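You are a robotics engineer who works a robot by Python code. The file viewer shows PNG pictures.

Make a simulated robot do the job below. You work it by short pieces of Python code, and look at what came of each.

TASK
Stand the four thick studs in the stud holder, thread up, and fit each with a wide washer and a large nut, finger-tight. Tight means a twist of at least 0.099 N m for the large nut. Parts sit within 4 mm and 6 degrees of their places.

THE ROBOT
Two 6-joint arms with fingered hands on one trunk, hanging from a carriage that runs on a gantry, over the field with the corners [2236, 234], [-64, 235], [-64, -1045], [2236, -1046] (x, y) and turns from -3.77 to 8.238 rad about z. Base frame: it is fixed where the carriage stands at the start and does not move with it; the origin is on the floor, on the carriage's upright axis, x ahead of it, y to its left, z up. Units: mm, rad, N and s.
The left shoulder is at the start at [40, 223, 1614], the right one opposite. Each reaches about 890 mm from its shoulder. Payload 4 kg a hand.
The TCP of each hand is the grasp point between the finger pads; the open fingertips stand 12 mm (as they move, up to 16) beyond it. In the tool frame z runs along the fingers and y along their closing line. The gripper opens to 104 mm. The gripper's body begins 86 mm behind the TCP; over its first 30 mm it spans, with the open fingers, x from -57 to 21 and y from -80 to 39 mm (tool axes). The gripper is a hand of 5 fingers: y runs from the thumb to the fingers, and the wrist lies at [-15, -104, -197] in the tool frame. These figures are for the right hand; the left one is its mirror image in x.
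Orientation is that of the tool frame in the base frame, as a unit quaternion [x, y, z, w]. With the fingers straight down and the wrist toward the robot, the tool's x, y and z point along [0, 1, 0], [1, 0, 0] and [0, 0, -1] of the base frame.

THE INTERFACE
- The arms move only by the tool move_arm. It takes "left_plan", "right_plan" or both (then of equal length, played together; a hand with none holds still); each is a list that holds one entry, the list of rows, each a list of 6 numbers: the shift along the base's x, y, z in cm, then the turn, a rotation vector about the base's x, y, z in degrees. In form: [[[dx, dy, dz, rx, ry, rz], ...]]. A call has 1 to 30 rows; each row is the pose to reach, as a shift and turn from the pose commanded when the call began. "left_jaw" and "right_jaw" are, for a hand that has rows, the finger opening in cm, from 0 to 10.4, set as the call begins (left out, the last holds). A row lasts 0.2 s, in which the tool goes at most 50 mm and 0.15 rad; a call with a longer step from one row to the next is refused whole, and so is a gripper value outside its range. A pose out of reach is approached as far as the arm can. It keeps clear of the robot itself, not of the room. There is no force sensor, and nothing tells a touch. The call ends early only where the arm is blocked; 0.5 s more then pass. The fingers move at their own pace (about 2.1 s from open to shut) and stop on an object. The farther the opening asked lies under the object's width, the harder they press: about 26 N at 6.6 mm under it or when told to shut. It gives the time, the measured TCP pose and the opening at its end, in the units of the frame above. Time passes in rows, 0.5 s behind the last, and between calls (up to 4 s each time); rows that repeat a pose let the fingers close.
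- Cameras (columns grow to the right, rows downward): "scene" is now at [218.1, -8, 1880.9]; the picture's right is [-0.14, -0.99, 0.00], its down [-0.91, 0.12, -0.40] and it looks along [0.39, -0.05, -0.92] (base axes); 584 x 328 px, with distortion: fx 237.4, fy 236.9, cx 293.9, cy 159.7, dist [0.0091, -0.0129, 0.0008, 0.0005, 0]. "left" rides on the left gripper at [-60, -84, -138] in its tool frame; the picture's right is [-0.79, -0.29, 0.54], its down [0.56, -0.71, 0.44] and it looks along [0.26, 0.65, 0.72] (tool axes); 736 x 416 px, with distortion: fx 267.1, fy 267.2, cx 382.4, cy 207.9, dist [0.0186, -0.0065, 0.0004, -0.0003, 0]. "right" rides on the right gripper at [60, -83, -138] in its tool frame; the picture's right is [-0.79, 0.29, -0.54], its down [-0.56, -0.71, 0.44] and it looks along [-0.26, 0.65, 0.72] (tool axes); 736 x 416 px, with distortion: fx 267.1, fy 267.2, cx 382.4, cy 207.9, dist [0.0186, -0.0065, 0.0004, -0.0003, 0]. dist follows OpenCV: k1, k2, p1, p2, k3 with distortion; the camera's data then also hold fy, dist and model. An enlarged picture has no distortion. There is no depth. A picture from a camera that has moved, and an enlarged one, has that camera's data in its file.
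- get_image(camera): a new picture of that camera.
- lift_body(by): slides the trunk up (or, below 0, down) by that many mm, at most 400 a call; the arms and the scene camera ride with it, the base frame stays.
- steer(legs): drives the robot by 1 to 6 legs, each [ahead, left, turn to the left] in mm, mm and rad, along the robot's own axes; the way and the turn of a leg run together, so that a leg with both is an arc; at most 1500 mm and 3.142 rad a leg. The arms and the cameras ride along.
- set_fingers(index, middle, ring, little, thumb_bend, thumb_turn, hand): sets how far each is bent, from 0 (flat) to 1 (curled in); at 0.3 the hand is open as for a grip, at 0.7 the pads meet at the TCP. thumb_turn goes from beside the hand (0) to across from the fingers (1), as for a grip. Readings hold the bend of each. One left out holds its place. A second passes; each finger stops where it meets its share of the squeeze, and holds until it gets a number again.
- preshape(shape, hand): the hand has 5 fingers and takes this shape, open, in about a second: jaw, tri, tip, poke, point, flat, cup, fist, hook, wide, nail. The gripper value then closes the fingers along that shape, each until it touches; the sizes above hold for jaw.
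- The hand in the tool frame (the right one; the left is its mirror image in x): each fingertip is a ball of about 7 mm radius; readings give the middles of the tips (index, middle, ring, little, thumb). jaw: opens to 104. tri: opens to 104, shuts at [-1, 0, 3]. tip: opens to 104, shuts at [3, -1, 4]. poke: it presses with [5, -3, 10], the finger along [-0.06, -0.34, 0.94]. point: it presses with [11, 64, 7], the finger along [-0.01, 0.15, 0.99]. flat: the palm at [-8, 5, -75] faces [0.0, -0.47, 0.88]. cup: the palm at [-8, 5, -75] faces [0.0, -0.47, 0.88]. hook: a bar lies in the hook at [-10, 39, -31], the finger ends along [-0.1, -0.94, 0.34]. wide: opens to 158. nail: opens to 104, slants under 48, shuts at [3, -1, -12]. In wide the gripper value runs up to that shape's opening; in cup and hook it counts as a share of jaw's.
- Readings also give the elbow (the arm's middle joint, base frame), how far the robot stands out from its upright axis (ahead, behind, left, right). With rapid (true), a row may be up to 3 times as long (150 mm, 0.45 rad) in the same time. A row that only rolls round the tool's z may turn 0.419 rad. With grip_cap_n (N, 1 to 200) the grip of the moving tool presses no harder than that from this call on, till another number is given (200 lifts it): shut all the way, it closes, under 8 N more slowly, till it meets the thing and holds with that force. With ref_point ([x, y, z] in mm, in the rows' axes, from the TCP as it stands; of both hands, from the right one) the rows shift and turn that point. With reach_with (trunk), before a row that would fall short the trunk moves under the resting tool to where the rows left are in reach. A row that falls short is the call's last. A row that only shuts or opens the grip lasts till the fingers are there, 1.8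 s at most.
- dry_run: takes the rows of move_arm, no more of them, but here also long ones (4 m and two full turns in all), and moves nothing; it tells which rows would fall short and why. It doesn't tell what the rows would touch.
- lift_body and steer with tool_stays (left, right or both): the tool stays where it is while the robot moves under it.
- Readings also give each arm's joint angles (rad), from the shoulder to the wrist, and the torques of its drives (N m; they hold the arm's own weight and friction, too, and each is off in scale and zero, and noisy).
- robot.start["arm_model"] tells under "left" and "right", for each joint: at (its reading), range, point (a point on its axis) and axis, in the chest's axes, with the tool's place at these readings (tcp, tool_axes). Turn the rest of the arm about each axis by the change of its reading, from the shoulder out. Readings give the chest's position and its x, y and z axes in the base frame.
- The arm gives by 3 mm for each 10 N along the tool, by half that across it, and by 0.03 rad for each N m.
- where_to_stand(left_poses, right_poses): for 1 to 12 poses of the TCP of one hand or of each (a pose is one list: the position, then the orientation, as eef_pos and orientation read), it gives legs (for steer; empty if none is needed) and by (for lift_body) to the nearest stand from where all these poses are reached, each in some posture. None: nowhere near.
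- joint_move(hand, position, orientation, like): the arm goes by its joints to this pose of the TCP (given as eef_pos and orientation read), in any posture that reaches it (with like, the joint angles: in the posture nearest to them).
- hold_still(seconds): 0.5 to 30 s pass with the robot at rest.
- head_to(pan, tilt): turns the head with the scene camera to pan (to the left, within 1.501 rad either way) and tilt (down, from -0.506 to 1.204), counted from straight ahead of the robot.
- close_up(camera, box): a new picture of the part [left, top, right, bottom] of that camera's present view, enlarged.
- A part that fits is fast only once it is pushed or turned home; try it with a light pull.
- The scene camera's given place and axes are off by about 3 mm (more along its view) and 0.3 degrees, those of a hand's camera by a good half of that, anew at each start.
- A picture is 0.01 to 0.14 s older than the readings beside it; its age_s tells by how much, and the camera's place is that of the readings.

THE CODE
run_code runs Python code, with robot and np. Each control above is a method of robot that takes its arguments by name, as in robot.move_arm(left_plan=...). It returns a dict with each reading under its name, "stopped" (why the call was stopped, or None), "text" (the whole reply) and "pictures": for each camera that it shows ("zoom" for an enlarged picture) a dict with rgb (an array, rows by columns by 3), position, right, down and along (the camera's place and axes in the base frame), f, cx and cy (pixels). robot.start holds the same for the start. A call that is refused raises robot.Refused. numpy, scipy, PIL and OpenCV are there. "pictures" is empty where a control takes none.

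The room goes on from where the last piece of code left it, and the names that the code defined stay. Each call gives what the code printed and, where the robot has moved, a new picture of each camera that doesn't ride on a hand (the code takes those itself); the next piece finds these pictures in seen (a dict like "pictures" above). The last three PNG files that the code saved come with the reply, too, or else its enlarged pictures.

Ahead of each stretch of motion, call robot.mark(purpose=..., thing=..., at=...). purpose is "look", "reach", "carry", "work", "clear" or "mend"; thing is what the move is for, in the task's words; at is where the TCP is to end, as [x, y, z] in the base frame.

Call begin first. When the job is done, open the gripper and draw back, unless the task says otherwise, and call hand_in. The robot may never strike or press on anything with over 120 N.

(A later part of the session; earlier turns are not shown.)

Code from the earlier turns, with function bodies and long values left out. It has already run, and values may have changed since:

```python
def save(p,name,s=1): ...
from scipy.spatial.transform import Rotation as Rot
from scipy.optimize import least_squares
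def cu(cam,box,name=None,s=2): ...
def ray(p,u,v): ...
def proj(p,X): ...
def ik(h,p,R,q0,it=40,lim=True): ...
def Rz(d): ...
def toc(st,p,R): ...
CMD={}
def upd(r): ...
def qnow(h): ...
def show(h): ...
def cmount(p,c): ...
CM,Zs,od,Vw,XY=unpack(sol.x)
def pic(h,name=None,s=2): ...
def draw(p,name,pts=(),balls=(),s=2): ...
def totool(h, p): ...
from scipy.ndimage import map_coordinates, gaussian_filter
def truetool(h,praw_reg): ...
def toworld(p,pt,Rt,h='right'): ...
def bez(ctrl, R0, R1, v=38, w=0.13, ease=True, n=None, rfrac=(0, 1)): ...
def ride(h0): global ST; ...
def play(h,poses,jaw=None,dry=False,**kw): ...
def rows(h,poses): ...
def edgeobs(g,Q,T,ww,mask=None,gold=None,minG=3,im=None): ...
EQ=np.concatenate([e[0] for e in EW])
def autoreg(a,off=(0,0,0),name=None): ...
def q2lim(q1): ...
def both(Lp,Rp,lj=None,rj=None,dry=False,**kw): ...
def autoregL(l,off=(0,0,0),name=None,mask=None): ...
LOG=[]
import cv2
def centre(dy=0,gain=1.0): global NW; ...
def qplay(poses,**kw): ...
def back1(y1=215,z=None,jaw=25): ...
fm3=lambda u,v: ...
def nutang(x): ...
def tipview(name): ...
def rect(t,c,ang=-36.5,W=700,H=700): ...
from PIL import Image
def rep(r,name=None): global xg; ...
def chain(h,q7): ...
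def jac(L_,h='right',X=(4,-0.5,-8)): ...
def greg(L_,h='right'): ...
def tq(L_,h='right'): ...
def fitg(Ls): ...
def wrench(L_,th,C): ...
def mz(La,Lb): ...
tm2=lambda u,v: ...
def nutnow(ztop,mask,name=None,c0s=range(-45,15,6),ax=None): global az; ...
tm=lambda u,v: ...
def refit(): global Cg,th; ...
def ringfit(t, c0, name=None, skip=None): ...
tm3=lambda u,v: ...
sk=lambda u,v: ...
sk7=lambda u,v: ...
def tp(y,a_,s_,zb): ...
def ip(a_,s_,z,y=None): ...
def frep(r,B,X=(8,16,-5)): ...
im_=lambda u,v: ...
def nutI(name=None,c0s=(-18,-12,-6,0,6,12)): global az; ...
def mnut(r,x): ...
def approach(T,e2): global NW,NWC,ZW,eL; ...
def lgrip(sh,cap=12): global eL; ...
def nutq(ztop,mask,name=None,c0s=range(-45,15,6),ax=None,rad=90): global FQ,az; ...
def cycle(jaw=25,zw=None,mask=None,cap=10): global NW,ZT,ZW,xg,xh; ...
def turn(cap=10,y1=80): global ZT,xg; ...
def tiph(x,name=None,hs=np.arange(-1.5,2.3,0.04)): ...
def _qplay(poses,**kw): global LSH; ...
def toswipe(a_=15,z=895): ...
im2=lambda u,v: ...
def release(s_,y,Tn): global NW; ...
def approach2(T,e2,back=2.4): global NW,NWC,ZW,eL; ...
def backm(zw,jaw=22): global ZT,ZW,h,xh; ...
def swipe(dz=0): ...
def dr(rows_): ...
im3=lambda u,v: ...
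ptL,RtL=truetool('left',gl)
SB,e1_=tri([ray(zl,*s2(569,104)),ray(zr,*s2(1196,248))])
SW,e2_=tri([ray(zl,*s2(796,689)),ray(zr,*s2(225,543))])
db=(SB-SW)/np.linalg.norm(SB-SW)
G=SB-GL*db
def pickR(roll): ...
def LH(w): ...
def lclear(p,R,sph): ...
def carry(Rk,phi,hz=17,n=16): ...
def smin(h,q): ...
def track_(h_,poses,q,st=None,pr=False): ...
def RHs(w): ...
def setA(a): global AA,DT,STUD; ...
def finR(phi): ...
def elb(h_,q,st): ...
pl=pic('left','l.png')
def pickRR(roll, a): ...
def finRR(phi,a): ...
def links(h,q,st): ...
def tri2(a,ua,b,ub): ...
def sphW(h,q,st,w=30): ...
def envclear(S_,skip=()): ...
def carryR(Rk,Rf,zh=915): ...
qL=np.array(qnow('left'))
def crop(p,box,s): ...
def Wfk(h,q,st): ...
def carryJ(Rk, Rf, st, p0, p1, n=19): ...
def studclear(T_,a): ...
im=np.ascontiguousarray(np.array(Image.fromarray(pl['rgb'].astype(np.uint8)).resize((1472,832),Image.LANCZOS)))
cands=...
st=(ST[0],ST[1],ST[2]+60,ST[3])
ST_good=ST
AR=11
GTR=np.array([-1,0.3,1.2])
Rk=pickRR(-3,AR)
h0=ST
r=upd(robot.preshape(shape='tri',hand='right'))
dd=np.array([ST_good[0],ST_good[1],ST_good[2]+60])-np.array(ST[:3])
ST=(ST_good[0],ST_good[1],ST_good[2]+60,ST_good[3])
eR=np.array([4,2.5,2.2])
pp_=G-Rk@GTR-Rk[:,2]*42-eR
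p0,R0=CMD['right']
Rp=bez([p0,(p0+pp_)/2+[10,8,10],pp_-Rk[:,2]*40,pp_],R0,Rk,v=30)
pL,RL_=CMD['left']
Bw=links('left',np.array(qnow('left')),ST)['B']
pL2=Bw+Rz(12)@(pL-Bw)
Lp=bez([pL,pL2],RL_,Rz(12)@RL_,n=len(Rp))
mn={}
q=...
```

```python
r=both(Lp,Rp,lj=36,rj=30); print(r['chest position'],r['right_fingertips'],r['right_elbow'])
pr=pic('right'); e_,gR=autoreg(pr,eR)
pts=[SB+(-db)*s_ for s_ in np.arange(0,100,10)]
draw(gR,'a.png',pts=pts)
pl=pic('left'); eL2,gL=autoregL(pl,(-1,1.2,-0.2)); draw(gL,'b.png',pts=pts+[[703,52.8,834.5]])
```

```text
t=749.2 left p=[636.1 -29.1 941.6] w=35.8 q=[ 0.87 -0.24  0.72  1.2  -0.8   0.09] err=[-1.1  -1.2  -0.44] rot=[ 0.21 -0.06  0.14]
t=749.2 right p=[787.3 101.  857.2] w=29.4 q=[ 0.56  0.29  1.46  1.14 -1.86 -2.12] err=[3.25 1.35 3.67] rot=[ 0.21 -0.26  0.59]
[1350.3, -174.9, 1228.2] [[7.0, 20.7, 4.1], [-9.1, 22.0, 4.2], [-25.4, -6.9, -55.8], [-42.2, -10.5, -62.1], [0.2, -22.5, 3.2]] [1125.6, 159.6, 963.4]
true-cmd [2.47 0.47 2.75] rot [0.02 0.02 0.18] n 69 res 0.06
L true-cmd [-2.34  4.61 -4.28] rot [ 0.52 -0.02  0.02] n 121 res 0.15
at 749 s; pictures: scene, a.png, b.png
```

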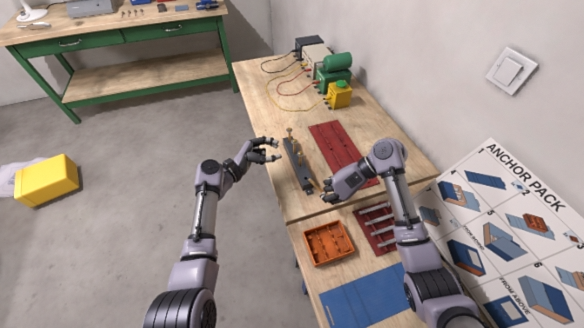

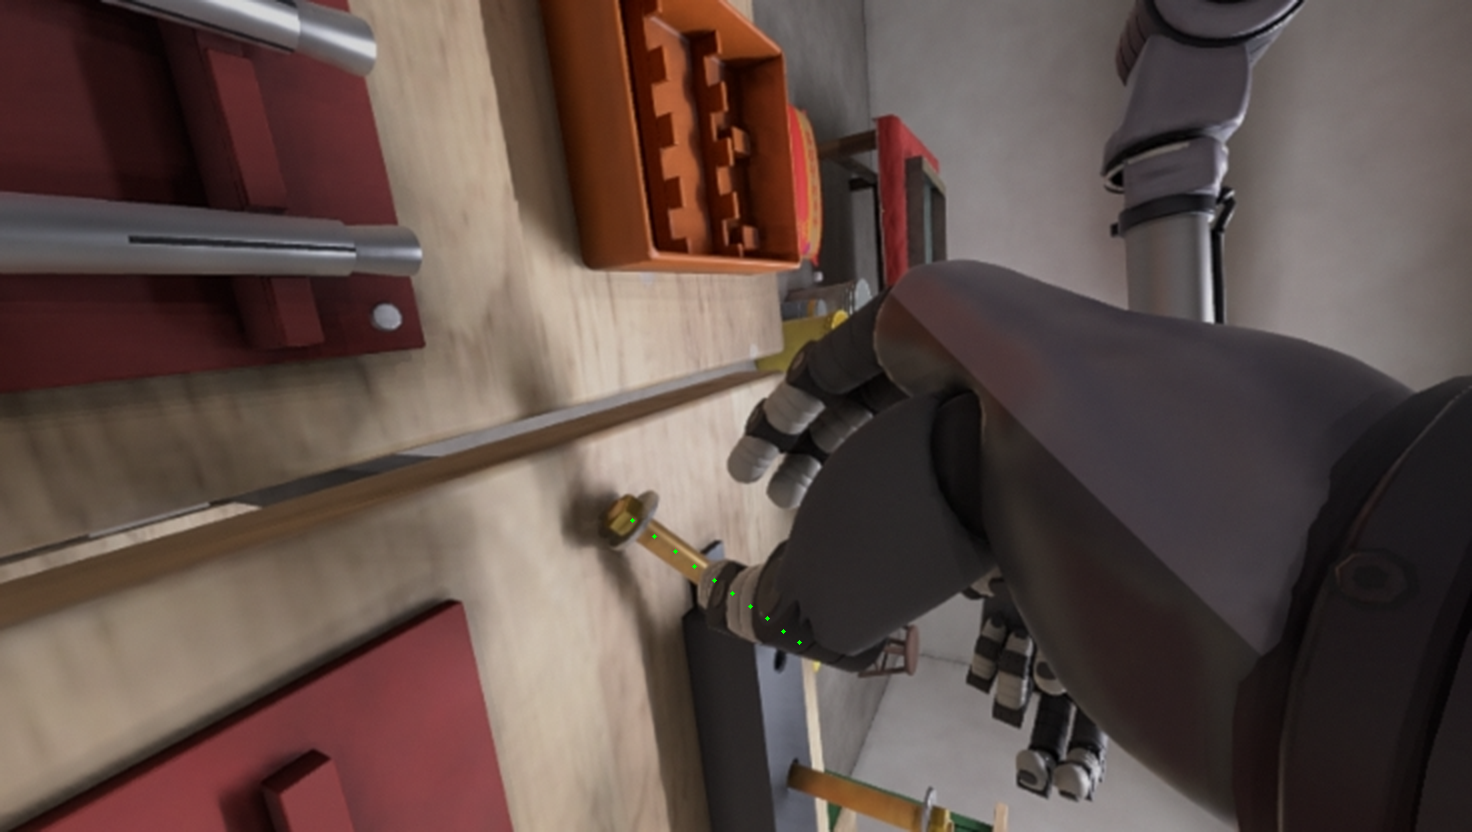

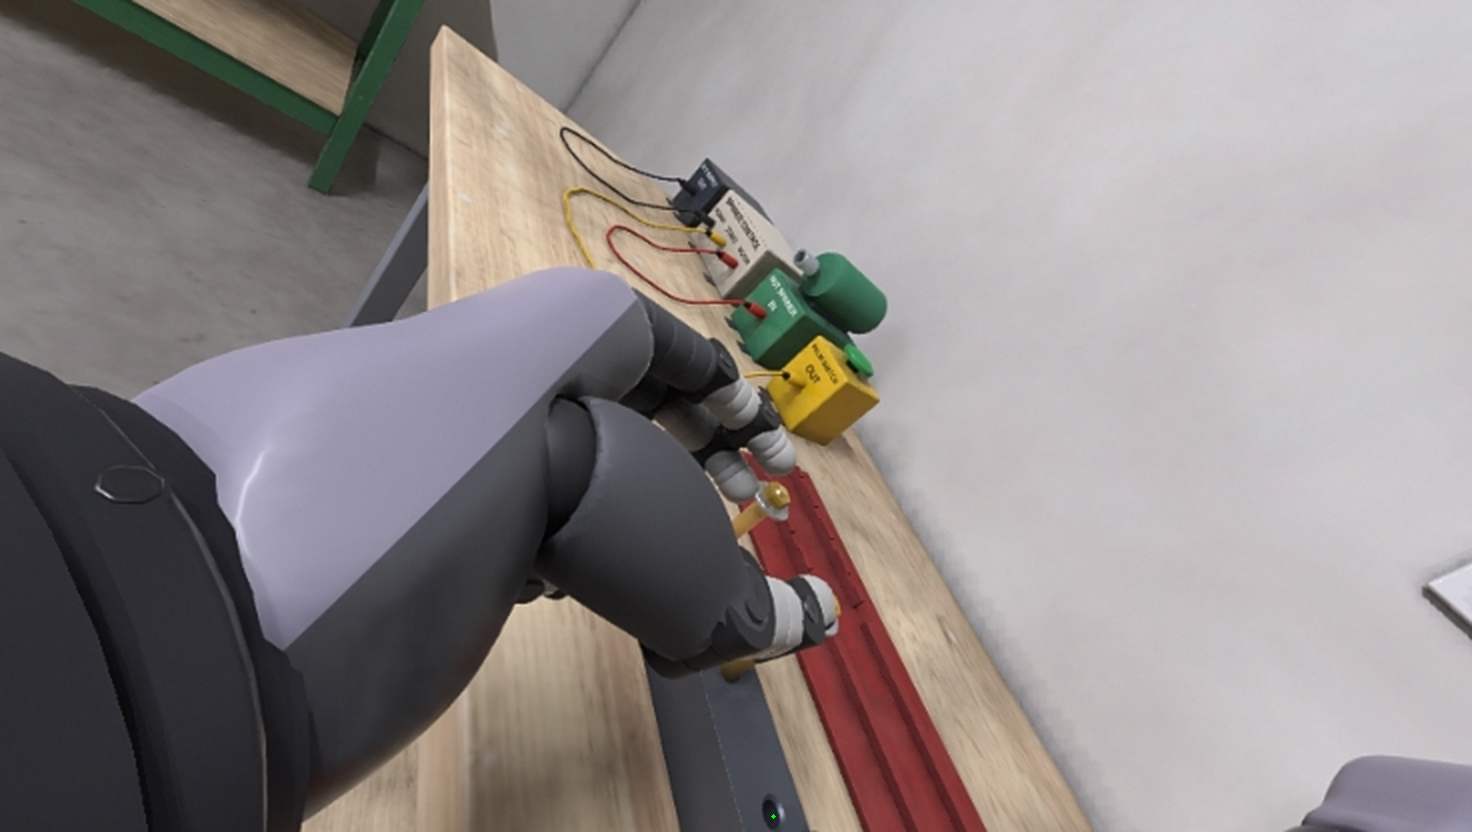

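```python
z1_=cmount(cu('right',[280,225,400,293]),CM['r']); z2_=cmount(cu('right',[290,280,530,416]),CM['r'])
def circ(C,n,r_,k=24):
    a=np.cross(n,[0.1,0.2,1]); a/=np.linalg.norm(a); b=np.cross(n,a); return [C+r_*(a*np.cos(t_)+b*np.sin(t_)) for t_ in np.arange(k)*2*np.pi/k]
pt_,Rt_=truetool('right',gR); print(pt_,gR['position'])
g1_=toworld(z1_,pt_,Rt_); g2_=toworld(z2_,pt_,Rt_)
draw(g1_,'a.png',pts=circ(SW,db,11)+[SW+db*s_ for s_ in range(0,40,5)])
draw(g2_,'b.png',pts=list(EQ)+circ(np.array([703,52.8,834.5]),np.array([0,0,1.]),6.9)+circ(np.array([642.7,52.7,834.5]),np.array([0,0,1.]),6.9)+[[642.7,52.7,z_] for z_ in range(835,905,10)]+[SB])
```

```text
[786.51 100.12 856.28] [853.19 234.68 937.46]
at 749 s; pictures: a.png, b.png
```

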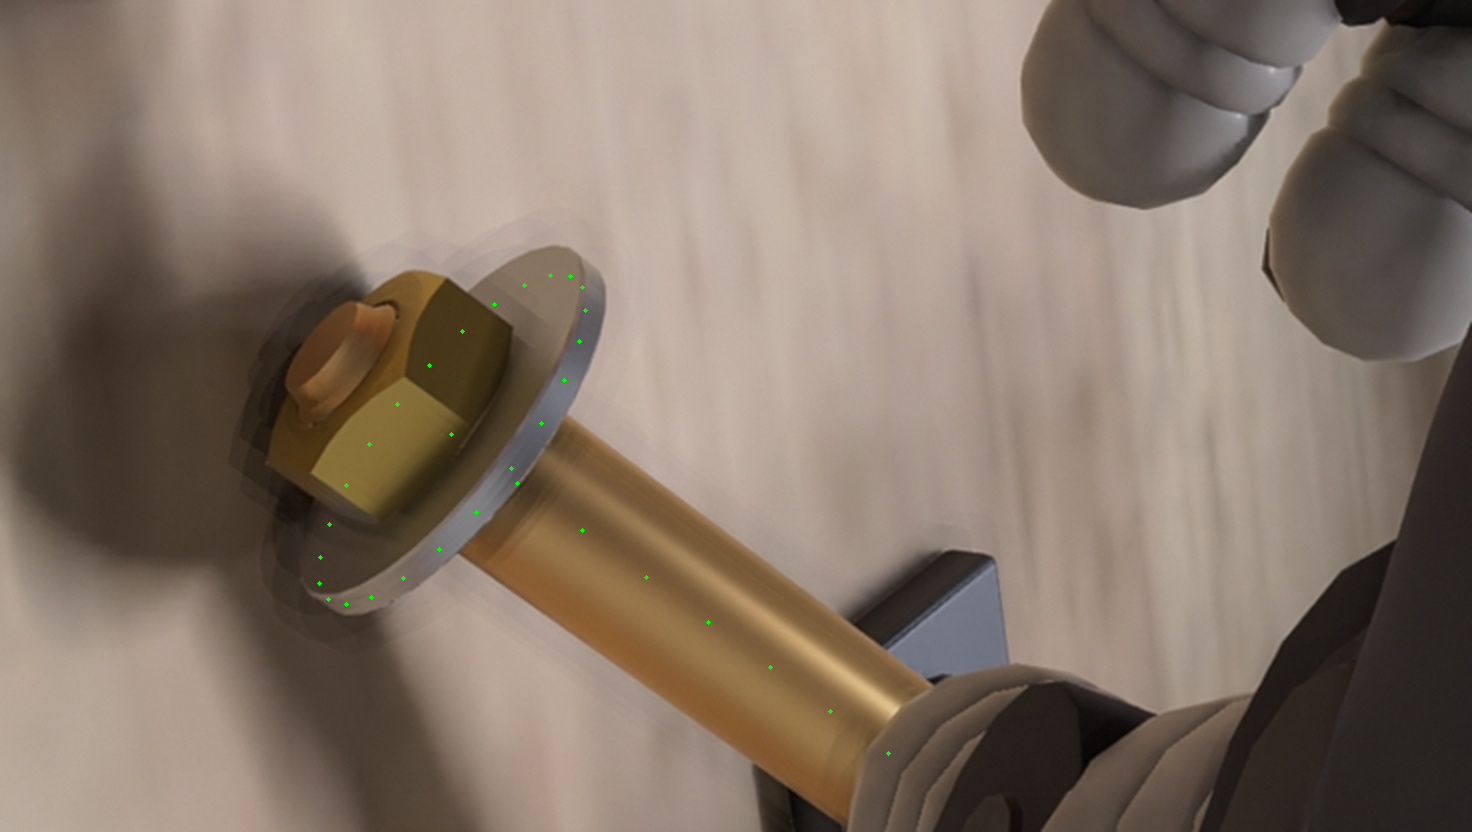

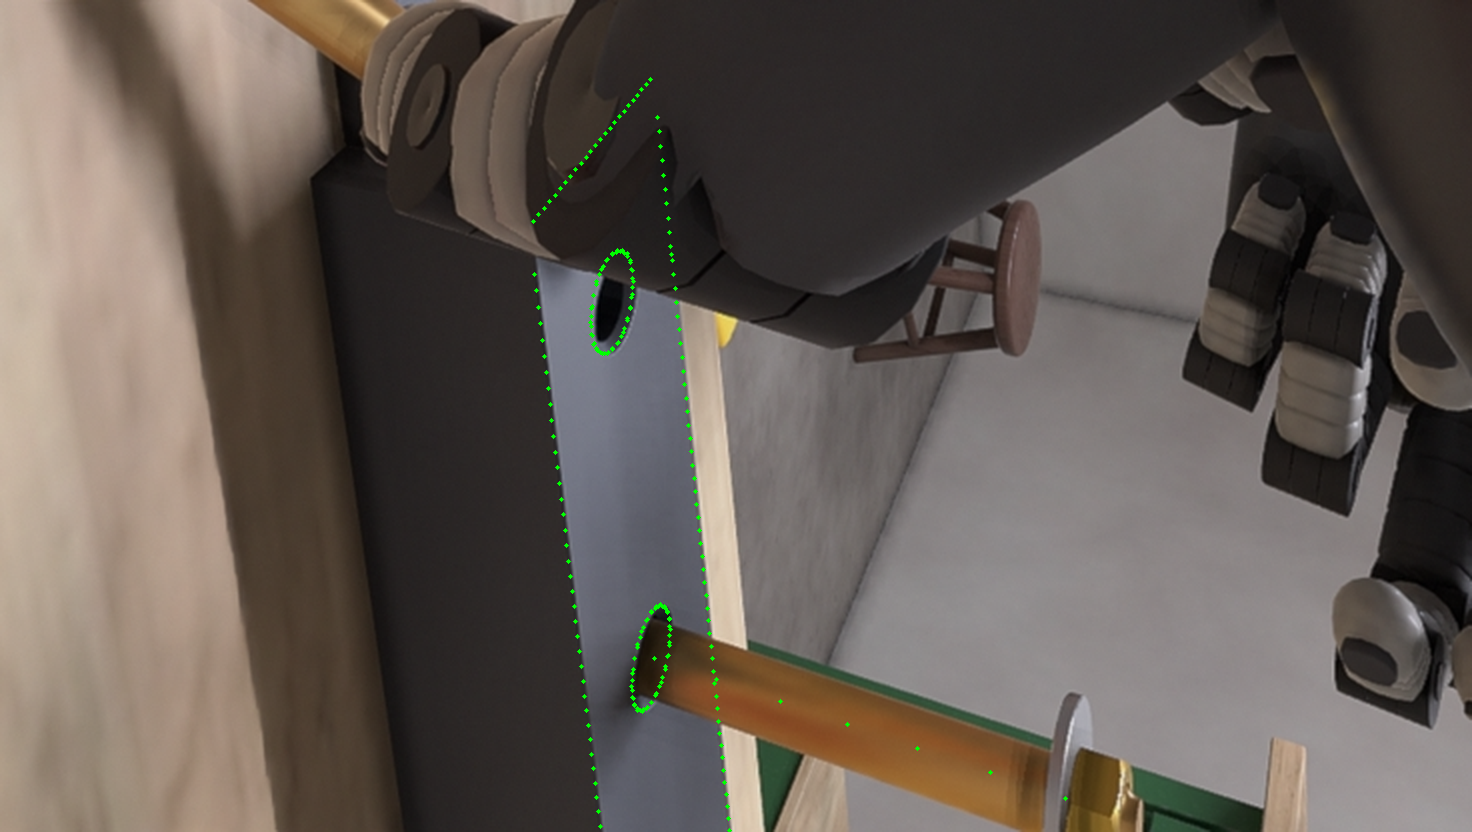

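```python
def studedges(g,W_,d,s_rng,ring=True):
    Q=[];T=[]; c=g['position']
    for s_ in s_rng:
        X=W_+d*s_; e=c-X; e-=d*(e@d); D_=np.linalg.norm(e); e/=D_; n=np.cross(d,e); k=5/D_
        for sg in(1,-1): Q.append(X+5*(e*k+sg*n*np.sqrt(1-k*k))); T.append(d)
    if ring:
        e=c-W_; side=np.sign(e@d); e-=d*(e@d); e/=np.linalg.norm(e); n=np.cross(d,e)
        for t_ in np.radians(np.arange(-180,180,6)):
            u=e*np.cos(t_)+n*np.sin(t_); tg=-e*np.sin(t_)+n*np.cos(t_); vis=0 if side>0 else -2; hid=-2-vis
            if abs(t_)<np.radians(125): Q.append(W_+d*vis+12*u); T.append(tg)
            if abs(t_)<np.radians(75): Q.append(W_+d*hid+12*u); T.append(tg)
    return np.array(Q),np.array(T)
def studfit(views,W0,d0,prior,ws=(14,8,4,2)):
    a=np.cross(d0,[0.3,0.9,0.1]); a/=np.linalg.norm(a); b=np.cross(d0,a); un=lambda x:(W0+x[:3],(d0+x[3]*a+x[4]*b)/np.linalg.norm(d0+x[3]*a+x[4]*b)); x=np.zeros(5)
    ims=[gaussian_filter(v[0]['rgb'].astype(float),(0.7,0.7,0)) for v in views]
    for ww in ws:
        ob=[edgeobs(g,*studedges(g,*un(x),sr,rg),max(2,ww*wf),None,None,1.5,im=im) for (g,sr,rg,wf),im in zip(views,ims)]
        def f(x): return np.concatenate([np.sum((proj(g,studedges(g,*un(x),sr,rg)[0][ok])-O[ok])*N[ok],1) for (g,sr,rg,wf),(ok,O,N) in zip(views,ob)]+[np.repeat(prior(*un(x)),4)])
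        s=least_squares(f,x,loss='cauchy',f_scale=0.6,x_scale=[1,1,1,.02,.02]); x=s.x
    print('n',[int(o[0].sum()) for o in ob],'res',np.median(np.abs(s.fun)).round(2)); return un(x)
o,d=ray(g1_,472/2,432/2); W0=o+d*(810.1-o[2])/d[2]; print(W0)
W1,d1=studfit([(g1_,np.arange(6,27,1.),True,1)],W0,(SB-W0)/np.linalg.norm(SB-W0),lambda W_,d:np.r_[(W_[2]-810.1)/0.5,np.cross(SB-W_,d)/1.5]*0.5,ws=(6,4,2))
print(W1,d1,W1+d1*89.3,SW,db)
draw(g1_,'a.png',pts=studedges(g1_,W1,d1,np.arange(6,27,1.))[0])
G1_=W1+d1*25.8; print('G',G1_,G,'in tool',Rt_.T@(G1_-pt_),Rt_.T@d1)
```

```text
[784.21 100.35 810.1 ]
n [82] res 0.46
[784.19 101.08 809.65] [-0.77 -0.49  0.4 ] [715.19  57.02 845.32] [785.03 102.47 810.48] [-0.76 -0.5   0.41]
G [764.25  88.35 819.95] [765.35  89.66 821.14] in tool [ 0.64 -0.05 44.2 ] [-0.98 -0.01  0.21]
at 749 s; pictures: a.png
```

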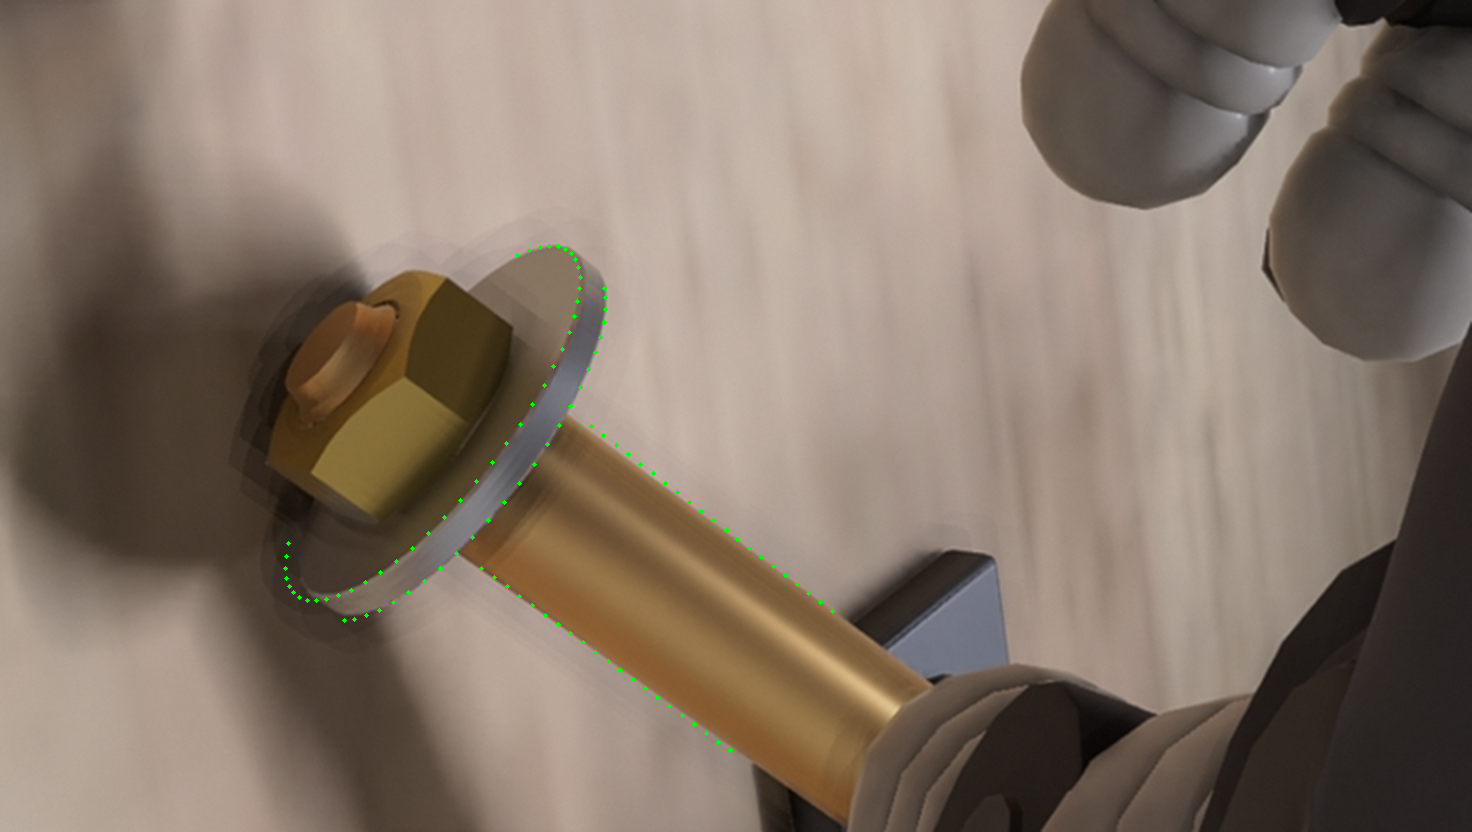

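```python
def widthfit(g,W_,d,sr,ww=6):
    Q,T=studedges(g,W_,d,sr,False); ok,O,N=edgeobs(g,Q,T,ww,None,None,1.5,im=gaussian_filter(g['rgb'].astype(float),(0.7,0.7,0)))
    uv=proj(g,Q); wv=uv[0::2]-uv[1::2]; wo=O[0::2]-O[1::2]; k=ok[0::2]&ok[1::2]; u=wv/np.linalg.norm(wv,axis=1)[:,None]
    return (10*np.sum(wo*u,1)/np.linalg.norm(wv,axis=1))[k].round(2)
z3_=toworld(cmount(cu('right',[385,355,495,416]),CM['r']),pt_,Rt_)
print(widthfit(z3_,np.array([642.7,52.7,894]),np.array([0,0,-1.]),np.arange(8,50,4.)))
print(widthfit(g1_,W1,d1,np.arange(6,27,2.)))
ps=robot.get_image(camera='scene')['pictures']['scene']; u,v=proj(ps,[735,70,830])[0]
sz_=cu('scene',[round(u-49),round(v-27),round(u+49),round(v+28)])
def regscene(sz_,name=None,mask=None):
    im=gaussian_filter(sz_['rgb'].astype(float),(0.8,0.8,0)); c_=np.zeros(6)
    Q=[];T=[]
    for x_ in np.arange(660,727,3.): Q+=[[x_,32.8,834.5],[x_,72.5,834.5]]; T+=[[1,0,0]]*2
    for y_ in np.arange(35,60,2.): Q+=[[727.5,y_,834.5]]; T+=[[0,1,0]]
    for t_ in np.radians(np.arange(0,360,15)): Q+=[[703+6.9*np.cos(t_),52.8+6.9*np.sin(t_),834.5]]; T+=[[-np.sin(t_),np.cos(t_),0]]
    return np.array(Q),np.array(T,float)
Qs,Ts=regscene(sz_)
draw(sz_,'b.png',pts=list(Qs)+list(studedges(sz_,W1,d1,np.arange(6,89,4.))[0]))
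```

```text
[9.9  9.9  9.88 9.87 9.85 9.87 9.87 9.91 9.93 9.87 9.82]
[9.82 9.8  9.8  9.8  9.82 9.8  9.79 9.79 9.79 9.77 9.77]
at 749 s; pictures: b.png
```

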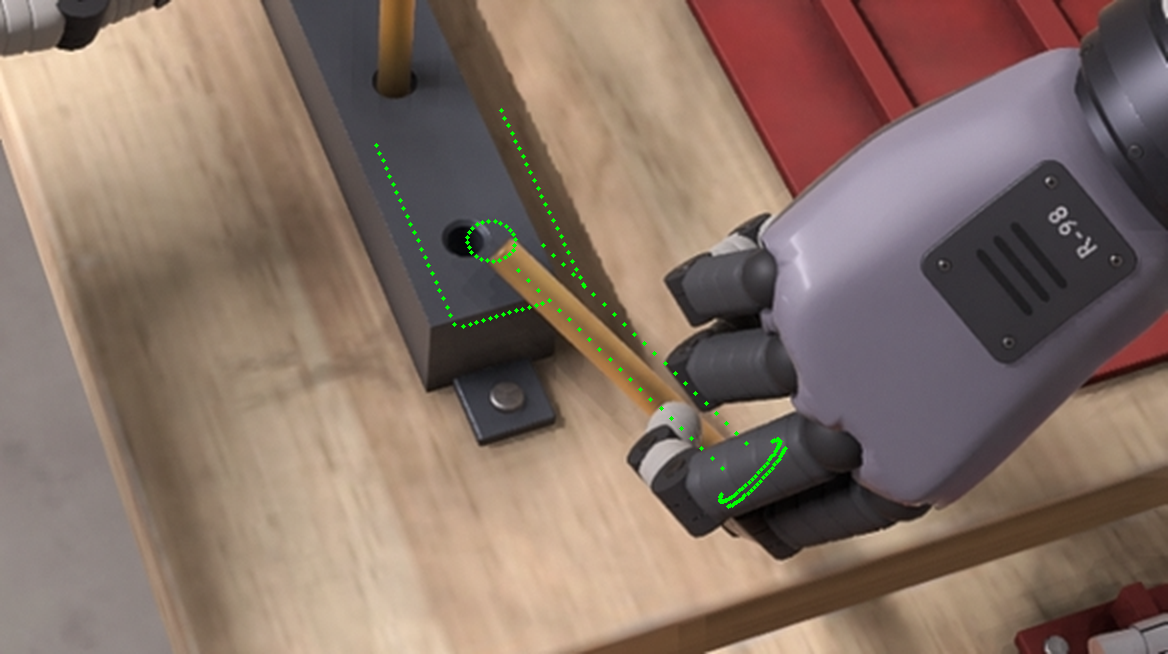

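```python
def regS(sz_,guess=(-13.5,-1),keep=None):
    im=gaussian_filter(sz_['rgb'].astype(float),(0.8,0.8,0)); Q,T=regscene(sz_); x=np.array(guess,float)
    if keep is not None: k=np.array([keep(q) for q in Q]); Q,T=Q[k],T[k]
    def cam(x):
        g=dict(sz_); D_=(np.array([703,52.8,834.5])-sz_['position'])@sz_['along']; g['position']=sz_['position']-(np.array(sz_['right'])*x[0]+np.array(sz_['down'])*x[1])*D_/sz_['f']; return g
    for ww in(3,2,2):
        ok,O,N=edgeobs(cam(x),Q,T,ww,None,None,1.5,im=im); s=least_squares(lambda x:np.sum((proj(cam(x),Q[ok])-O[ok])*N[ok],1),x,loss='cauchy',f_scale=0.4); x=s.x
    print('scene shift',x.round(2),'n',ok.sum(),'res',np.median(np.abs(s.fun)).round(2)); return cam(x)
gS=regS(sz_)
W2,d2=studfit([(g1_,np.arange(6,27,1.),False,1),(gS,np.arange(36,86,1.5),False,0.5)],W1,d1,lambda W_,d:np.r_[(W_-W1)@d1/0.3,(W_[2]-810)/1.0]*0.5,ws=(6,4,3))
print(W2,d2,W2+d2*89.3); G2_=W2+d2*25.8; print(G2_,'in tool',Rt_.T@(G2_-pt_),Rt_.T@d2)
draw(gS,'b.png',pts=list(Qs)+list(studedges(gS,W2,d2,np.arange(6,89,4.))[0])+circ(W2+d2*89.3,d2,4.5))
```

```text
scene shift [-12.04  -0.74] n 73 res 0.2
n [42, 68] res 0.21
[784.23 101.68 810.44] [-0.77 -0.5   0.39] [715.37  57.03 845.62]
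[764.34  88.78 820.6 ] in tool [ 0.51 -0.4  43.51] [-0.98 -0.    0.21]
at 749 s; pictures: b.png
```

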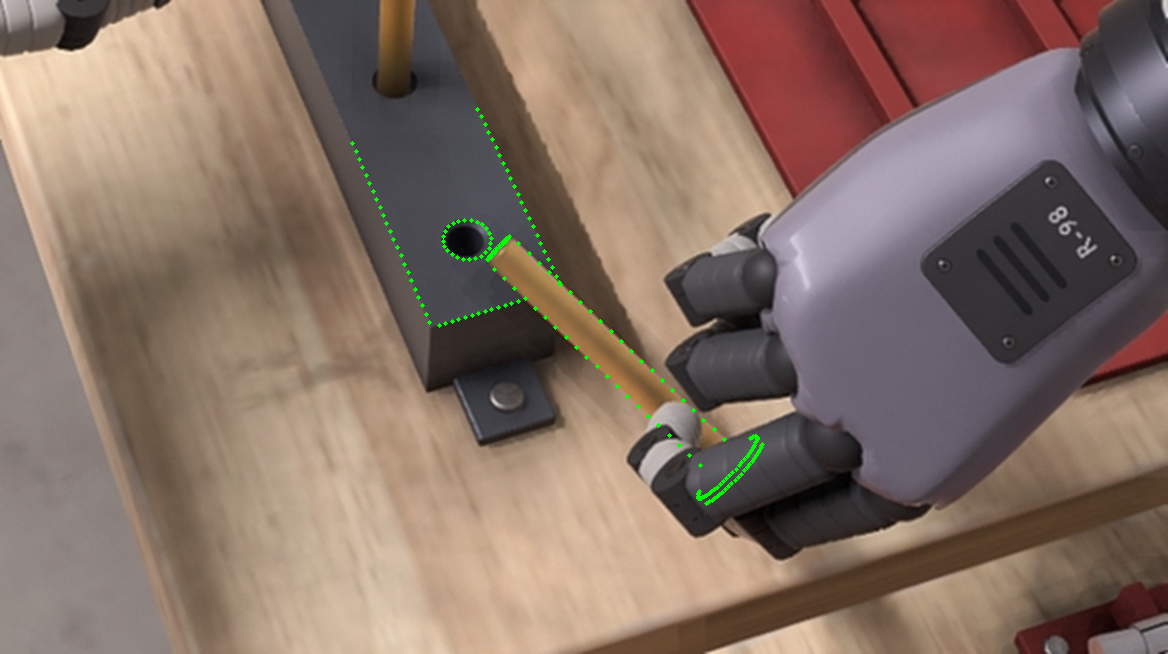

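```python
db=(d1+d2)/np.linalg.norm(d1+d2); G=(G1_+G2_)/2; AR=10; GTR=np.array([-1,-0.3,1.7]); Rk=pickRR(-3,AR); eR=pt_-CMD['right'][0]
Rerr=Rt_@CMD['right'][1].T; Rc_k=Rerr.T@Rk
pk=G-Rk@GTR-eR; p0,R0=CMD['right']; print(pk,Rk.T@(pk-p0),lclear(pk+eR,Rk,RHs(30)))
ps_=[(p0+(pk-p0)*f,Rot.from_rotvec(Rot.from_matrix(Rc_k@R0.T).as_rotvec()*min(1,f*1.4)).as_matrix()@R0) for f in(0.25,0.6,0.86,1.0)]
r=play('right',ps_,jaw=24); show('right'); print(r['right_fingertips'])
pr=pic('right'); e_,gR=autoreg(pr,eR); pt_,Rt_=truetool('right',gR); print('G in tool',Rt_.T@(G-pt_),Rt_.T@db)
z1_=cmount(cu('right',[315,205,435,273]),CM['r']); g1_=toworld(z1_,pt_,Rt_)
draw(g1_,'a.png',pts=studedges(g1_,G-db*25.8,db,np.arange(6,40,1.))[0])
```

```text
[763.51  88.73 818.38] [-0.01  0.25 42.15] (8.5, 'table', (6, 22.0, 3))
t=750.5 right p=[767.3  90.9 824. ] w=23.7 q=[ 0.63  0.21  1.26  1.01 -1.82 -2.22] err=[3.79 2.17 5.62] rot=[ 0.22 -0.49  0.74]
t=750.5 right p=[767.3  90.9 824. ] w=23.7 q=[ 0.63  0.21  1.26  1.01 -1.82 -2.22] err=[3.79 2.17 5.62] rot=[ 0.22 -0.49  0.74]
[[7.3, 18.8, 4.2], [-10.9, 19.0, 3.7], [-25.4, -6.9, -55.8], [-41.6, -9.6, -61.3], [0.0, -19.9, 2.4]]
true-cmd [ 2.34 -0.07  3.24] rot [ 0.1  -0.08  0.12] n 50 res 0.15
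G in tool [-0.4  -0.68  1.91] [-0.99  0.    0.17]
at 750 s; pictures: scene, a.png
```

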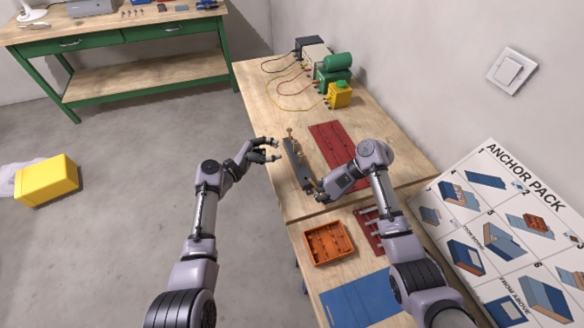

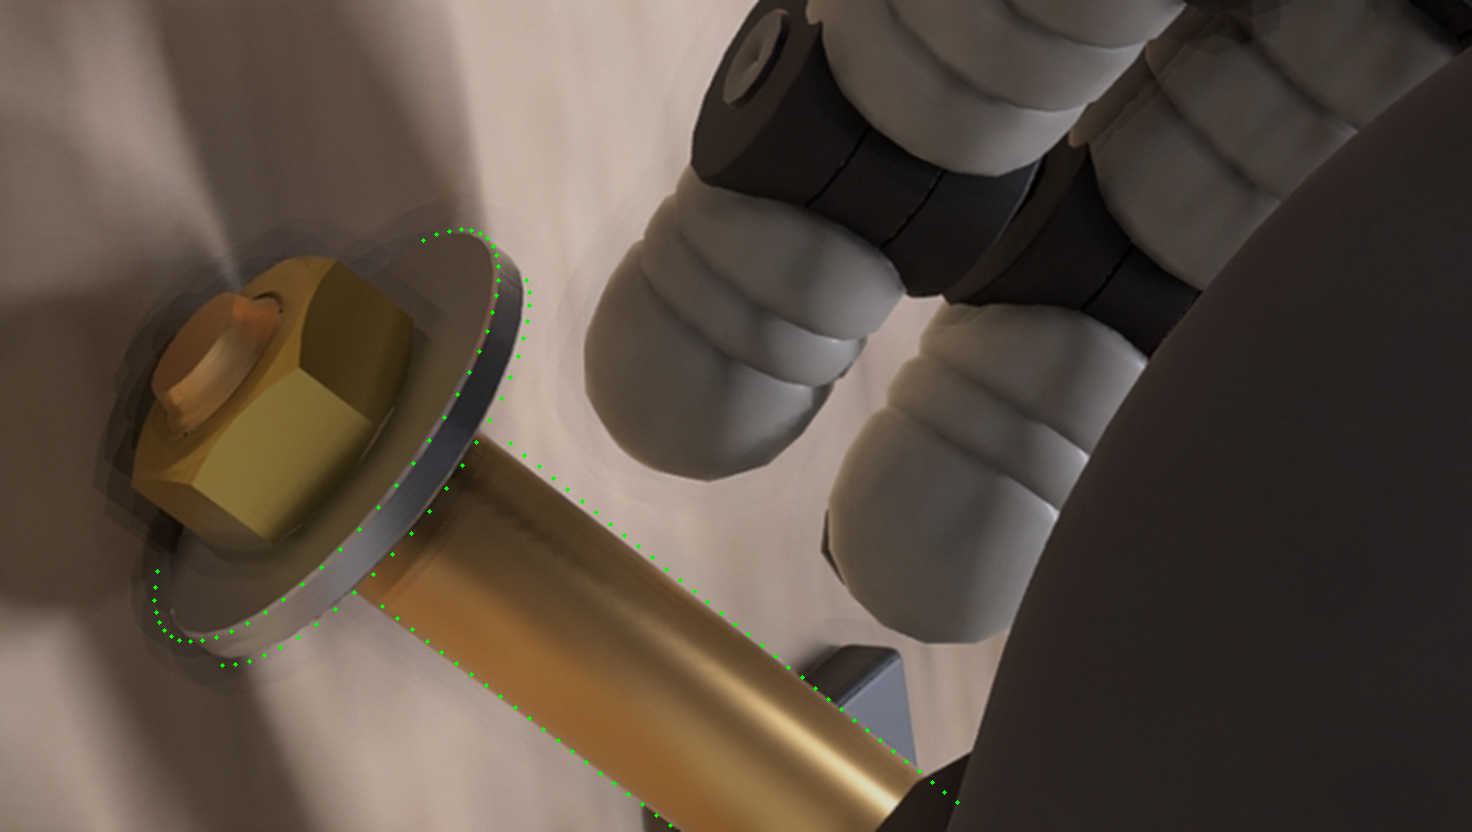

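```python
Rf=finRR(268,AR); eR=e_.copy(); p0,R0=CMD['right']; pg=p0+R0[:,2]*0.4
ph=np.array([703,52.8,834.5+17+63.5])-Rf@GTR-np.array([3,1,2.5])
Tc=carryJ(R0,Rf,ST,pg,ph); print(len(Tc))
q=np.array(qnow('right')); mn={}; pv=(pg,R0); LS=sphW('left',np.array(qnow('left')),ST,36); CL=np.array([s[0] for s in LS]); rL=np.array([s[1] for s in LS])
for p_,R_ in Tc:
    q,ok=ik('right',*toc(ST,p_,R_),q,lim=False); S_=sphW('right',q,ST,12); D=R_@np.array([-np.cos(np.radians(AR)),0,np.sin(np.radians(AR))])
    dl=min((np.linalg.norm(CL-c,axis=1)-rL-r_).min() for c,r_,_ in S_+[(p_+D*60,5,'')])
    print(p_.round(),q.round(2),'step',round(np.linalg.norm(p_-pv[0])),round(np.linalg.norm(Rot.from_matrix(R_@pv[1].T).as_rotvec()),3),'end',(p_+D*63.5).round(),'left',round(dl)); pv=(p_,R_)
    for k,v in envclear(S_).items(): mn[k]=min(mn.get(k,(999,'')),v)
print(mn); print(studclear([(p_+eR,R_) for p_,R_ in Tc[1:]],AR))
print(robot.dry_run(right_plan=[rows('right',Tc+[(ph-[0,0,20],Rf),(ph-[0,0,44],Rf)])])['text'][:600])
```

```text
23
[764.  89. 823.] [ 0.63  0.21  1.26  1.01 -1.8  -2.22] step 5 0.0 end [715.  58. 848.] left 130
[766.  91. 835.] [ 0.62  0.22  1.3   1.03 -1.82 -2.18] step 12 0.0 end [717.  59. 860.] left 124
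[766.  91. 843.] [ 0.63  0.23  1.32  1.05 -1.82 -2.1 ] step 8 0.068 end [715.  62. 867.] left 120
[765.  90. 858.] [ 0.63  0.25  1.34  1.1  -1.8  -1.94] step 15 0.136 end [710.  69. 879.] left 116
[764.  89. 871.] [ 0.64  0.26  1.35  1.15 -1.78 -1.79] step 13 0.136 end [705.  75. 888.] left 114
[762.  88. 882.] [ 0.65  0.27  1.36  1.19 -1.76 -1.65] step 11 0.136 end [700.  80. 895.] left 113
[759.  87. 891.] [ 0.66  0.29  1.35  1.22 -1.73 -1.51] step 10 0.136 end [696.  85. 900.] left 112
[756.  85. 900.] [ 0.67  0.29  1.34  1.25 -1.7  -1.38] step 9 0.136 end [693.  90. 903.] left 108
[752.  83. 906.] [ 0.67  0.3   1.33  1.28 -1.66 -1.26] step 8 0.136 end [690.  93. 904.] left 103
[748.  81. 912.] [ 0.68  0.31  1.31  1.3  -1.62 -1.14] step 7 0.136 end [687.  96. 903.] left 99
[744.  79. 916.] [ 0.69  0.31  1.29  1.32 -1.59 -1.03] step 6 0.136 end [685.  98. 901.] left 96
[740.  76. 919.] [ 0.69  0.32  1.27  1.35 -1.55 -0.92] step 6 0.136 end [684.  99. 898.] left 93
[735.  74. 921.] [ 0.69  0.32  1.24  1.37 -1.51 -0.81] step 6 0.136 end [683.  98. 894.] left 90
[730.  71. 923.] [ 0.69  0.32  1.22  1.39 -1.47 -0.7 ] step 5 0.136 end [683.  97. 889.] left 86
[726.  68. 923.] [ 0.69  0.32  1.19  1.41 -1.43 -0.6 ] step 5 0.136 end [684.  95. 884.] left 83
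[721.  66. 923.] [ 0.69  0.32  1.17  1.43 -1.38 -0.5 ] step 5 0.136 end [685.  92. 878.] left 79
[717.  64. 922.] [ 0.68  0.32  1.15  1.46 -1.34 -0.4 ] step 5 0.136 end [686.  88. 873.] left 77
[713.  61. 921.] [ 0.67  0.32  1.13  1.48 -1.3  -0.3 ] step 5 0.136 end [688.  83. 867.] left 76
[709.  59. 920.] [ 0.66  0.31  1.12  1.5  -1.26 -0.21] step 5 0.136 end [690.  77. 862.] left 74
[706.  57. 918.] [ 0.64  0.31  1.11  1.53 -1.21 -0.11] step 4 0.136 end [692.  70. 858.] left 72
[703.  55. 916.] [ 0.62  0.31  1.11  1.55 -1.17 -0.01] step 4 0.136 end [695.  63. 854.] left 71
[701.  54. 915.] [ 0.6   0.3   1.11  1.58 -1.13  0.1 ] step 3 0.136 end [698.  56. 851.] left 70
[700.  53. 914.] [ 0.59  0.3   1.11  1.59 -1.11  0.14] step 1 0.054 end [700.  53. 850.] left 70
{'table': (11, 'hand'), 'holder': (28, 'hand'), 'tab': (14, 'hand'), 'rack': (38, 'hand'), 'tray': (63, 'hand'), 'T1': (129, 'hand'), 'T1w': (122, 'hand'), 'T2': (72, 'hand'), 'T2w': (64, 'hand'), 'T3': (18, 'hand'), 'T3w': (11, 'hand'), 'anch': (53, 'hand'), 'bbox': (48, 'el'), 'sign': (115, 'B')}
{'table': (17, 'nut'), 'holder': (16, 'stud40'), 'tab': (35, 'stud20')}
every row is in reach
right fingertips at the last pose, as now bent (base frame): [[684.0, 50.0, 881.0], [684.0, 53.0, 864.0], [713.0, 114.0, 858.0], [716.0, 122.0, 843.0], [723.0, 51.0, 874.0]]
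at 750 s; pictures: scene
```

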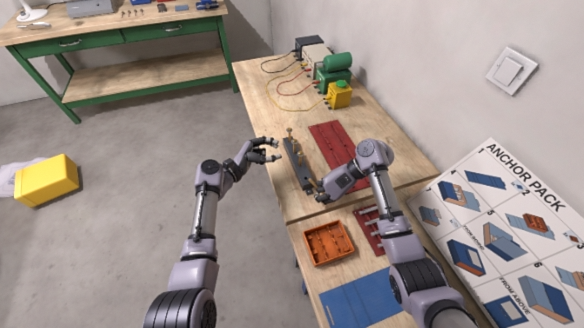

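```python
ptL,RtL=truetool('left',gL); boxS=[round(u-49),round(v-27),round(u+49),round(v+28)]; posS=gS['position'].copy()
robot.mark(purpose='mend',thing='thick stud',at=(ph+[0,0,-44]).round().tolist())
r=play('right',[(pg,R0)]*4,jaw=0,grip_cap_n=9); show('right'); print(r['right_fingertips'],r['right_bend'])
wg=r['right_gripper_width']
if 6<wg<11.5:
    r=play('right',Tc); show('right'); print(r['right_fingertips'],r['chest position'])
    hl=toworld(cmount(cu('left',[365,345,490,416]),CM['l']),ptL,RtL,'left'); hs=cu('scene',boxS); hs['position']=posS
    ax_=[[703,52.8,z_] for z_ in np.arange(851.5,945,10)]+circ(np.array([703,52.8,834.5]),np.array([0,0,1.]),6.9)
    draw(hl,'a.png',pts=ax_); draw(hs,'b.png',pts=ax_)
hr=cmount(cu('right',[315,205,435,273]),CM['r']); save(hr,'c.png',2)
```

```text
Traceback (most recent call last):
  File "code448", line 1, in <module>
    ptL,RtL=truetool('left',gL); boxS=[round(u-49),round(v-27),round(u+49),round(v+28)]; posS=gS['position'].copy()
                                                         ~^~~
TypeError: unsupported operand type(s) for -: 'tuple' and 'int'
at 750 s; pictures: none, as the robot has not moved
```

```python
us,vs=proj(ps,[735,70,830])[0]
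ptL,RtL=truetool('left',gL); boxS=[round(us-49),round(vs-27),round(us+49),round(vs+28)]; posS=gS['position'].copy(); print(boxS)
ax_=[[703,52.8,z_] for z_ in np.arange(851.5,945,10)]+circ(np.array([703,52.8,834.5]),np.array([0,0,1.]),6.9)
robot.mark(purpose='mend',thing='thick stud',at=(ph+[0,0,-44]).round().tolist())
r=play('right',[(pg,R0)]*4,jaw=0,grip_cap_n=9); show('right'); print(r['right_fingertips'],r['right_bend'])
wg=r['right_gripper_width']
if 6<wg<11.5:
    r=play('right',Tc); show('right'); print(r['right_fingertips'],r['chest position'])
    hl=toworld(cmount(cu('left',[365,345,490,416]),CM['l']),ptL,RtL,'left'); hs=cu('scene',boxS); hs['position']=posS
    draw(hl,'a.png',pts=ax_); draw(hs,'b.png',pts=ax_)
hr=cmount(cu('right',[315,205,435,273]),CM['r']); save(hr,'c.png',2)
```

```text
[267, 158, 365, 213]
t=752.4 right p=[766.7  90.8 822.3] w=4.9 q=[ 0.63  0.21  1.25  1.01 -1.82 -2.22] err=[3.38 2.18 4.25] rot=[ 0.08 -0.53  0.67]
t=752.4 right p=[766.7  90.8 822.3] w=4.9 q=[ 0.63  0.21  1.25  1.01 -1.82 -2.22] err=[3.38 2.18 4.25] rot=[ 0.08 -0.53  0.67]
[[6.2, 8.1, 4.0], [-10.3, 9.0, 4.3], [-26.0, -7.0, -60.9], [-42.9, -10.1, -65.3], [0.4, -12.7, 3.1]] [0.69, 0.69, 0.99, 0.99, 0.67, 1.0]
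at 752 s; pictures: scene, c.png
```

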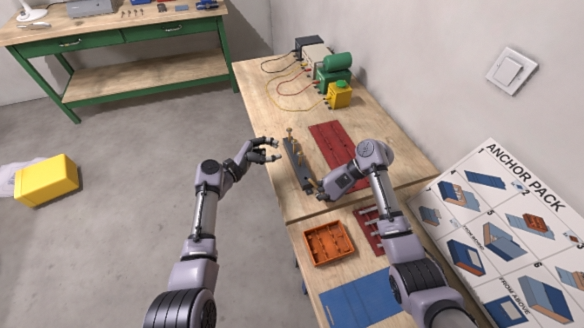

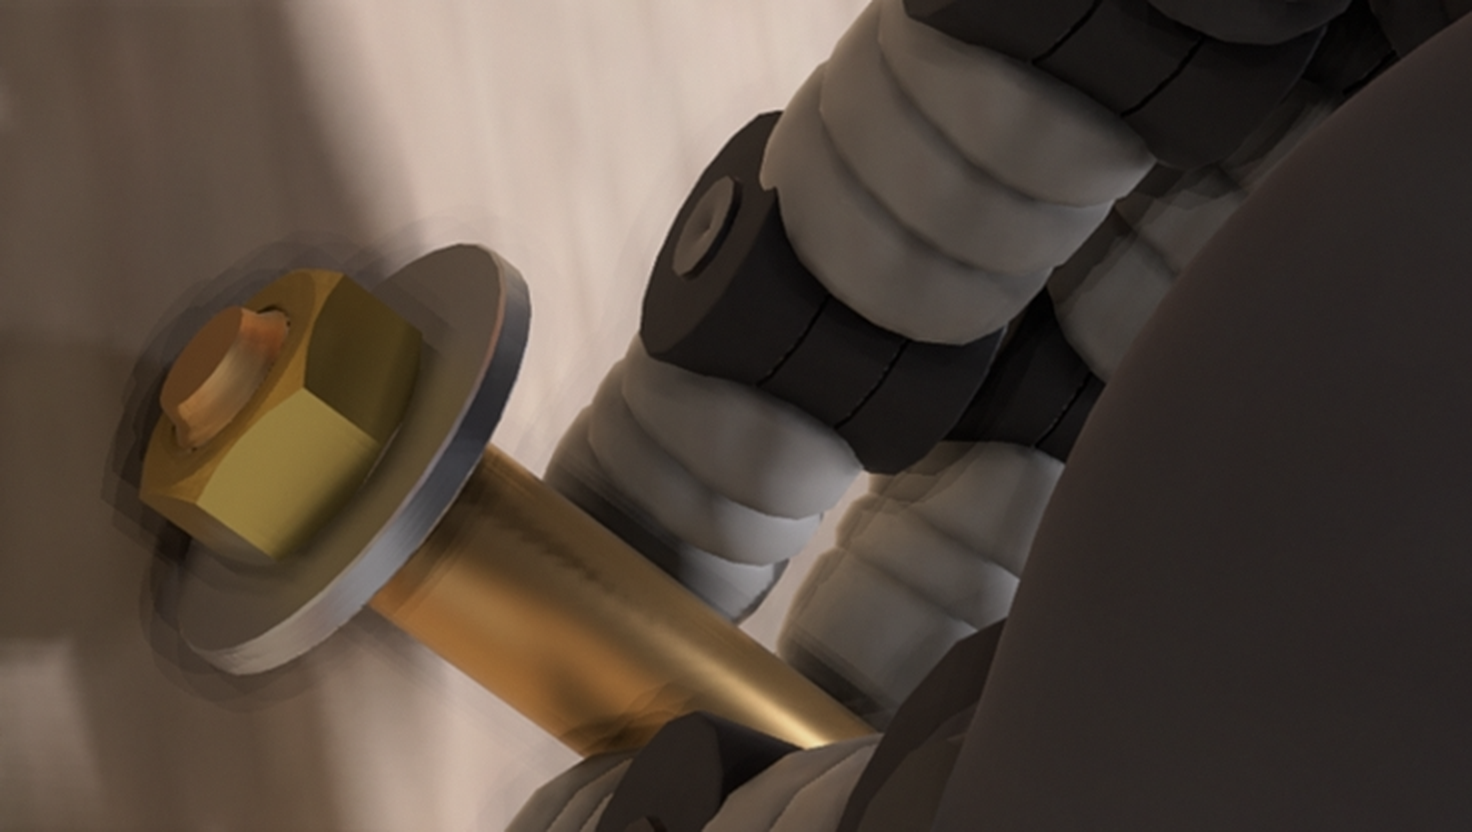

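```python
seen_=set()
for l_ in LOG:
    if not isinstance(l_,dict): continue
    for h in('left','right'):
        if l_.get(h+'_shape')=='tri' and l_.get(h+'_gripper_width',99)<12:
            key=(h,int(l_['t']//25))
            if key not in seen_: seen_.add(key); f_=l_[h+'_fingertips']; print(l_['t'],h,l_[h+'_gripper_width'],f_[0],f_[1],f_[4])
gt_=totool('right',hr); Wt=Rt_.T@(G-db*25.8-pt_); dt_=Rt_.T@db
Wh,dh=studfit([(gt_,np.arange(6,18,0.7),True,1)],Wt+[0,-1,0],dt_,lambda W_,d:np.r_[(W_[2]-Wt[2])/1.0,(d-dt_)/0.03]*0.5,ws=(8,4,2))
print(Wt,dt_); print(Wh,dh,Wh+dh*25.8)
```

```text
320.6 left 3.9 [-5.9, 7.3, 2.6] [10.1, 8.7, 2.6] [0.7, -9.0, 3.8]
326.1 left 4.0 [-5.6, 6.6, 3.4] [9.7, 9.3, 0.4] [0.0, -8.0, 1.5]
351.9 left 1.4 [-5.6, 4.4, 2.3] [10.7, 3.4, 2.1] [-1.2, -2.9, 1.4]
375.6 left 6.6 [-6.1, 9.6, 3.7] [10.6, 12.0, 3.7] [-0.3, -9.6, 2.1]
378.2 right 8.6 [5.8, 9.3, 4.3] [-10.0, 11.4, 4.1] [-0.7, -12.8, 2.1]
401.2 left 3.8 [-6.5, 4.8, 1.6] [10.2, 5.0, 2.3] [-0.4, -2.0, 0.3]
427.8 left 9.4 [-6.0, 9.8, 3.2] [10.1, 11.0, 3.5] [0.6, -9.1, 2.4]
451.6 left 6.3 [-6.0, 10.0, 4.2] [10.2, 11.6, 4.7] [-0.3, -9.7, 2.2]
475.3 left 6.1 [-6.5, 9.6, 4.2] [9.4, 9.7, 4.5] [0.5, -9.6, 1.4]
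501.1 left 6.0 [-6.5, 8.9, 3.4] [9.6, 8.8, 2.8] [0.4, -8.0, 2.3]
530.9 left 5.5 [-6.1, 9.6, 4.7] [9.3, 10.3, 4.2] [0.1, -9.7, 2.9]
551.5 left 5.4 [-5.8, 9.4, 2.9] [10.0, 8.6, 3.3] [0.0, -10.6, 2.9]
577.0 left 4.6 [-5.8, 9.4, 2.9] [9.7, 8.1, 3.4] [-0.2, -9.7, 3.7]
603.2 left 3.8 [-5.9, 9.6, 4.5] [9.2, 9.2, 4.4] [0.1, -9.7, 2.9]
627.7 left 4.8 [-5.9, 10.1, 2.6] [10.7, 10.0, 3.9] [0.2, -10.1, 2.7]
651.6 left 4.4 [-6.2, 8.6, 4.4] [10.1, 10.1, 4.3] [0.1, -10.1, 3.0]
675.1 left 2.6 [-5.7, 7.2, 2.5] [9.5, 9.3, 4.2] [0.0, -9.4, 3.4]
702.2 left 2.9 [-5.6, 5.8, 2.7] [10.6, 8.1, 3.7] [0.9, -6.7, 1.4]
728.1 left 2.7 [-6.5, 6.2, 3.9] [9.6, 5.8, 2.7] [-0.2, -4.6, 0.9]
752.4 right 4.9 [6.2, 8.1, 4.0] [-10.3, 9.0, 4.3] [0.4, -12.7, 3.1]
n [88] res 0.34
[25.02 -0.7  -2.52] [-0.99  0.    0.17]
[24.07 -0.02 -0.59] [-0.98  0.02  0.17] [-1.33  0.48  3.92]
at 752 s; pictures: none, as the robot has not moved
```

```python
r=play('right',Tc); show('right'); print(r['right_fingertips'],r['chest position'])
hl=toworld(cmount(cu('left',[365,345,490,416]),CM['l']),ptL,RtL,'left'); hs=cu('scene',boxS); hs['position']=posS
draw(hl,'a.png',pts=ax_); draw(hs,'b.png',pts=ax_)
hr2=cmount(cu('right',[315,205,435,273]),CM['r']); save(hr2,'c.png',2)
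```

```text
t=757.5 right p=[704.3  53.5 918.6] w=5.8 q=[ 0.57  0.31  1.16  1.59 -1.09  0.16] err=[4.55 0.19 4.82] rot=[-0.35  0.56 -0.37]
t=757.5 right p=[704.3  53.5 918.6] w=5.8 q=[ 0.57  0.31  1.16  1.59 -1.09  0.16] err=[4.55 0.19 4.82] rot=[-0.35  0.56 -0.37]
[[6.6, 6.3, 2.9], [-10.3, 9.0, 4.3], [-27.5, -4.1, -64.9], [-42.5, -7.1, -70.0], [0.4, -12.7, 3.1]] [1350.3, -174.9, 1228.2]
at 757 s; pictures: scene, a.png, b.png, c.png
```

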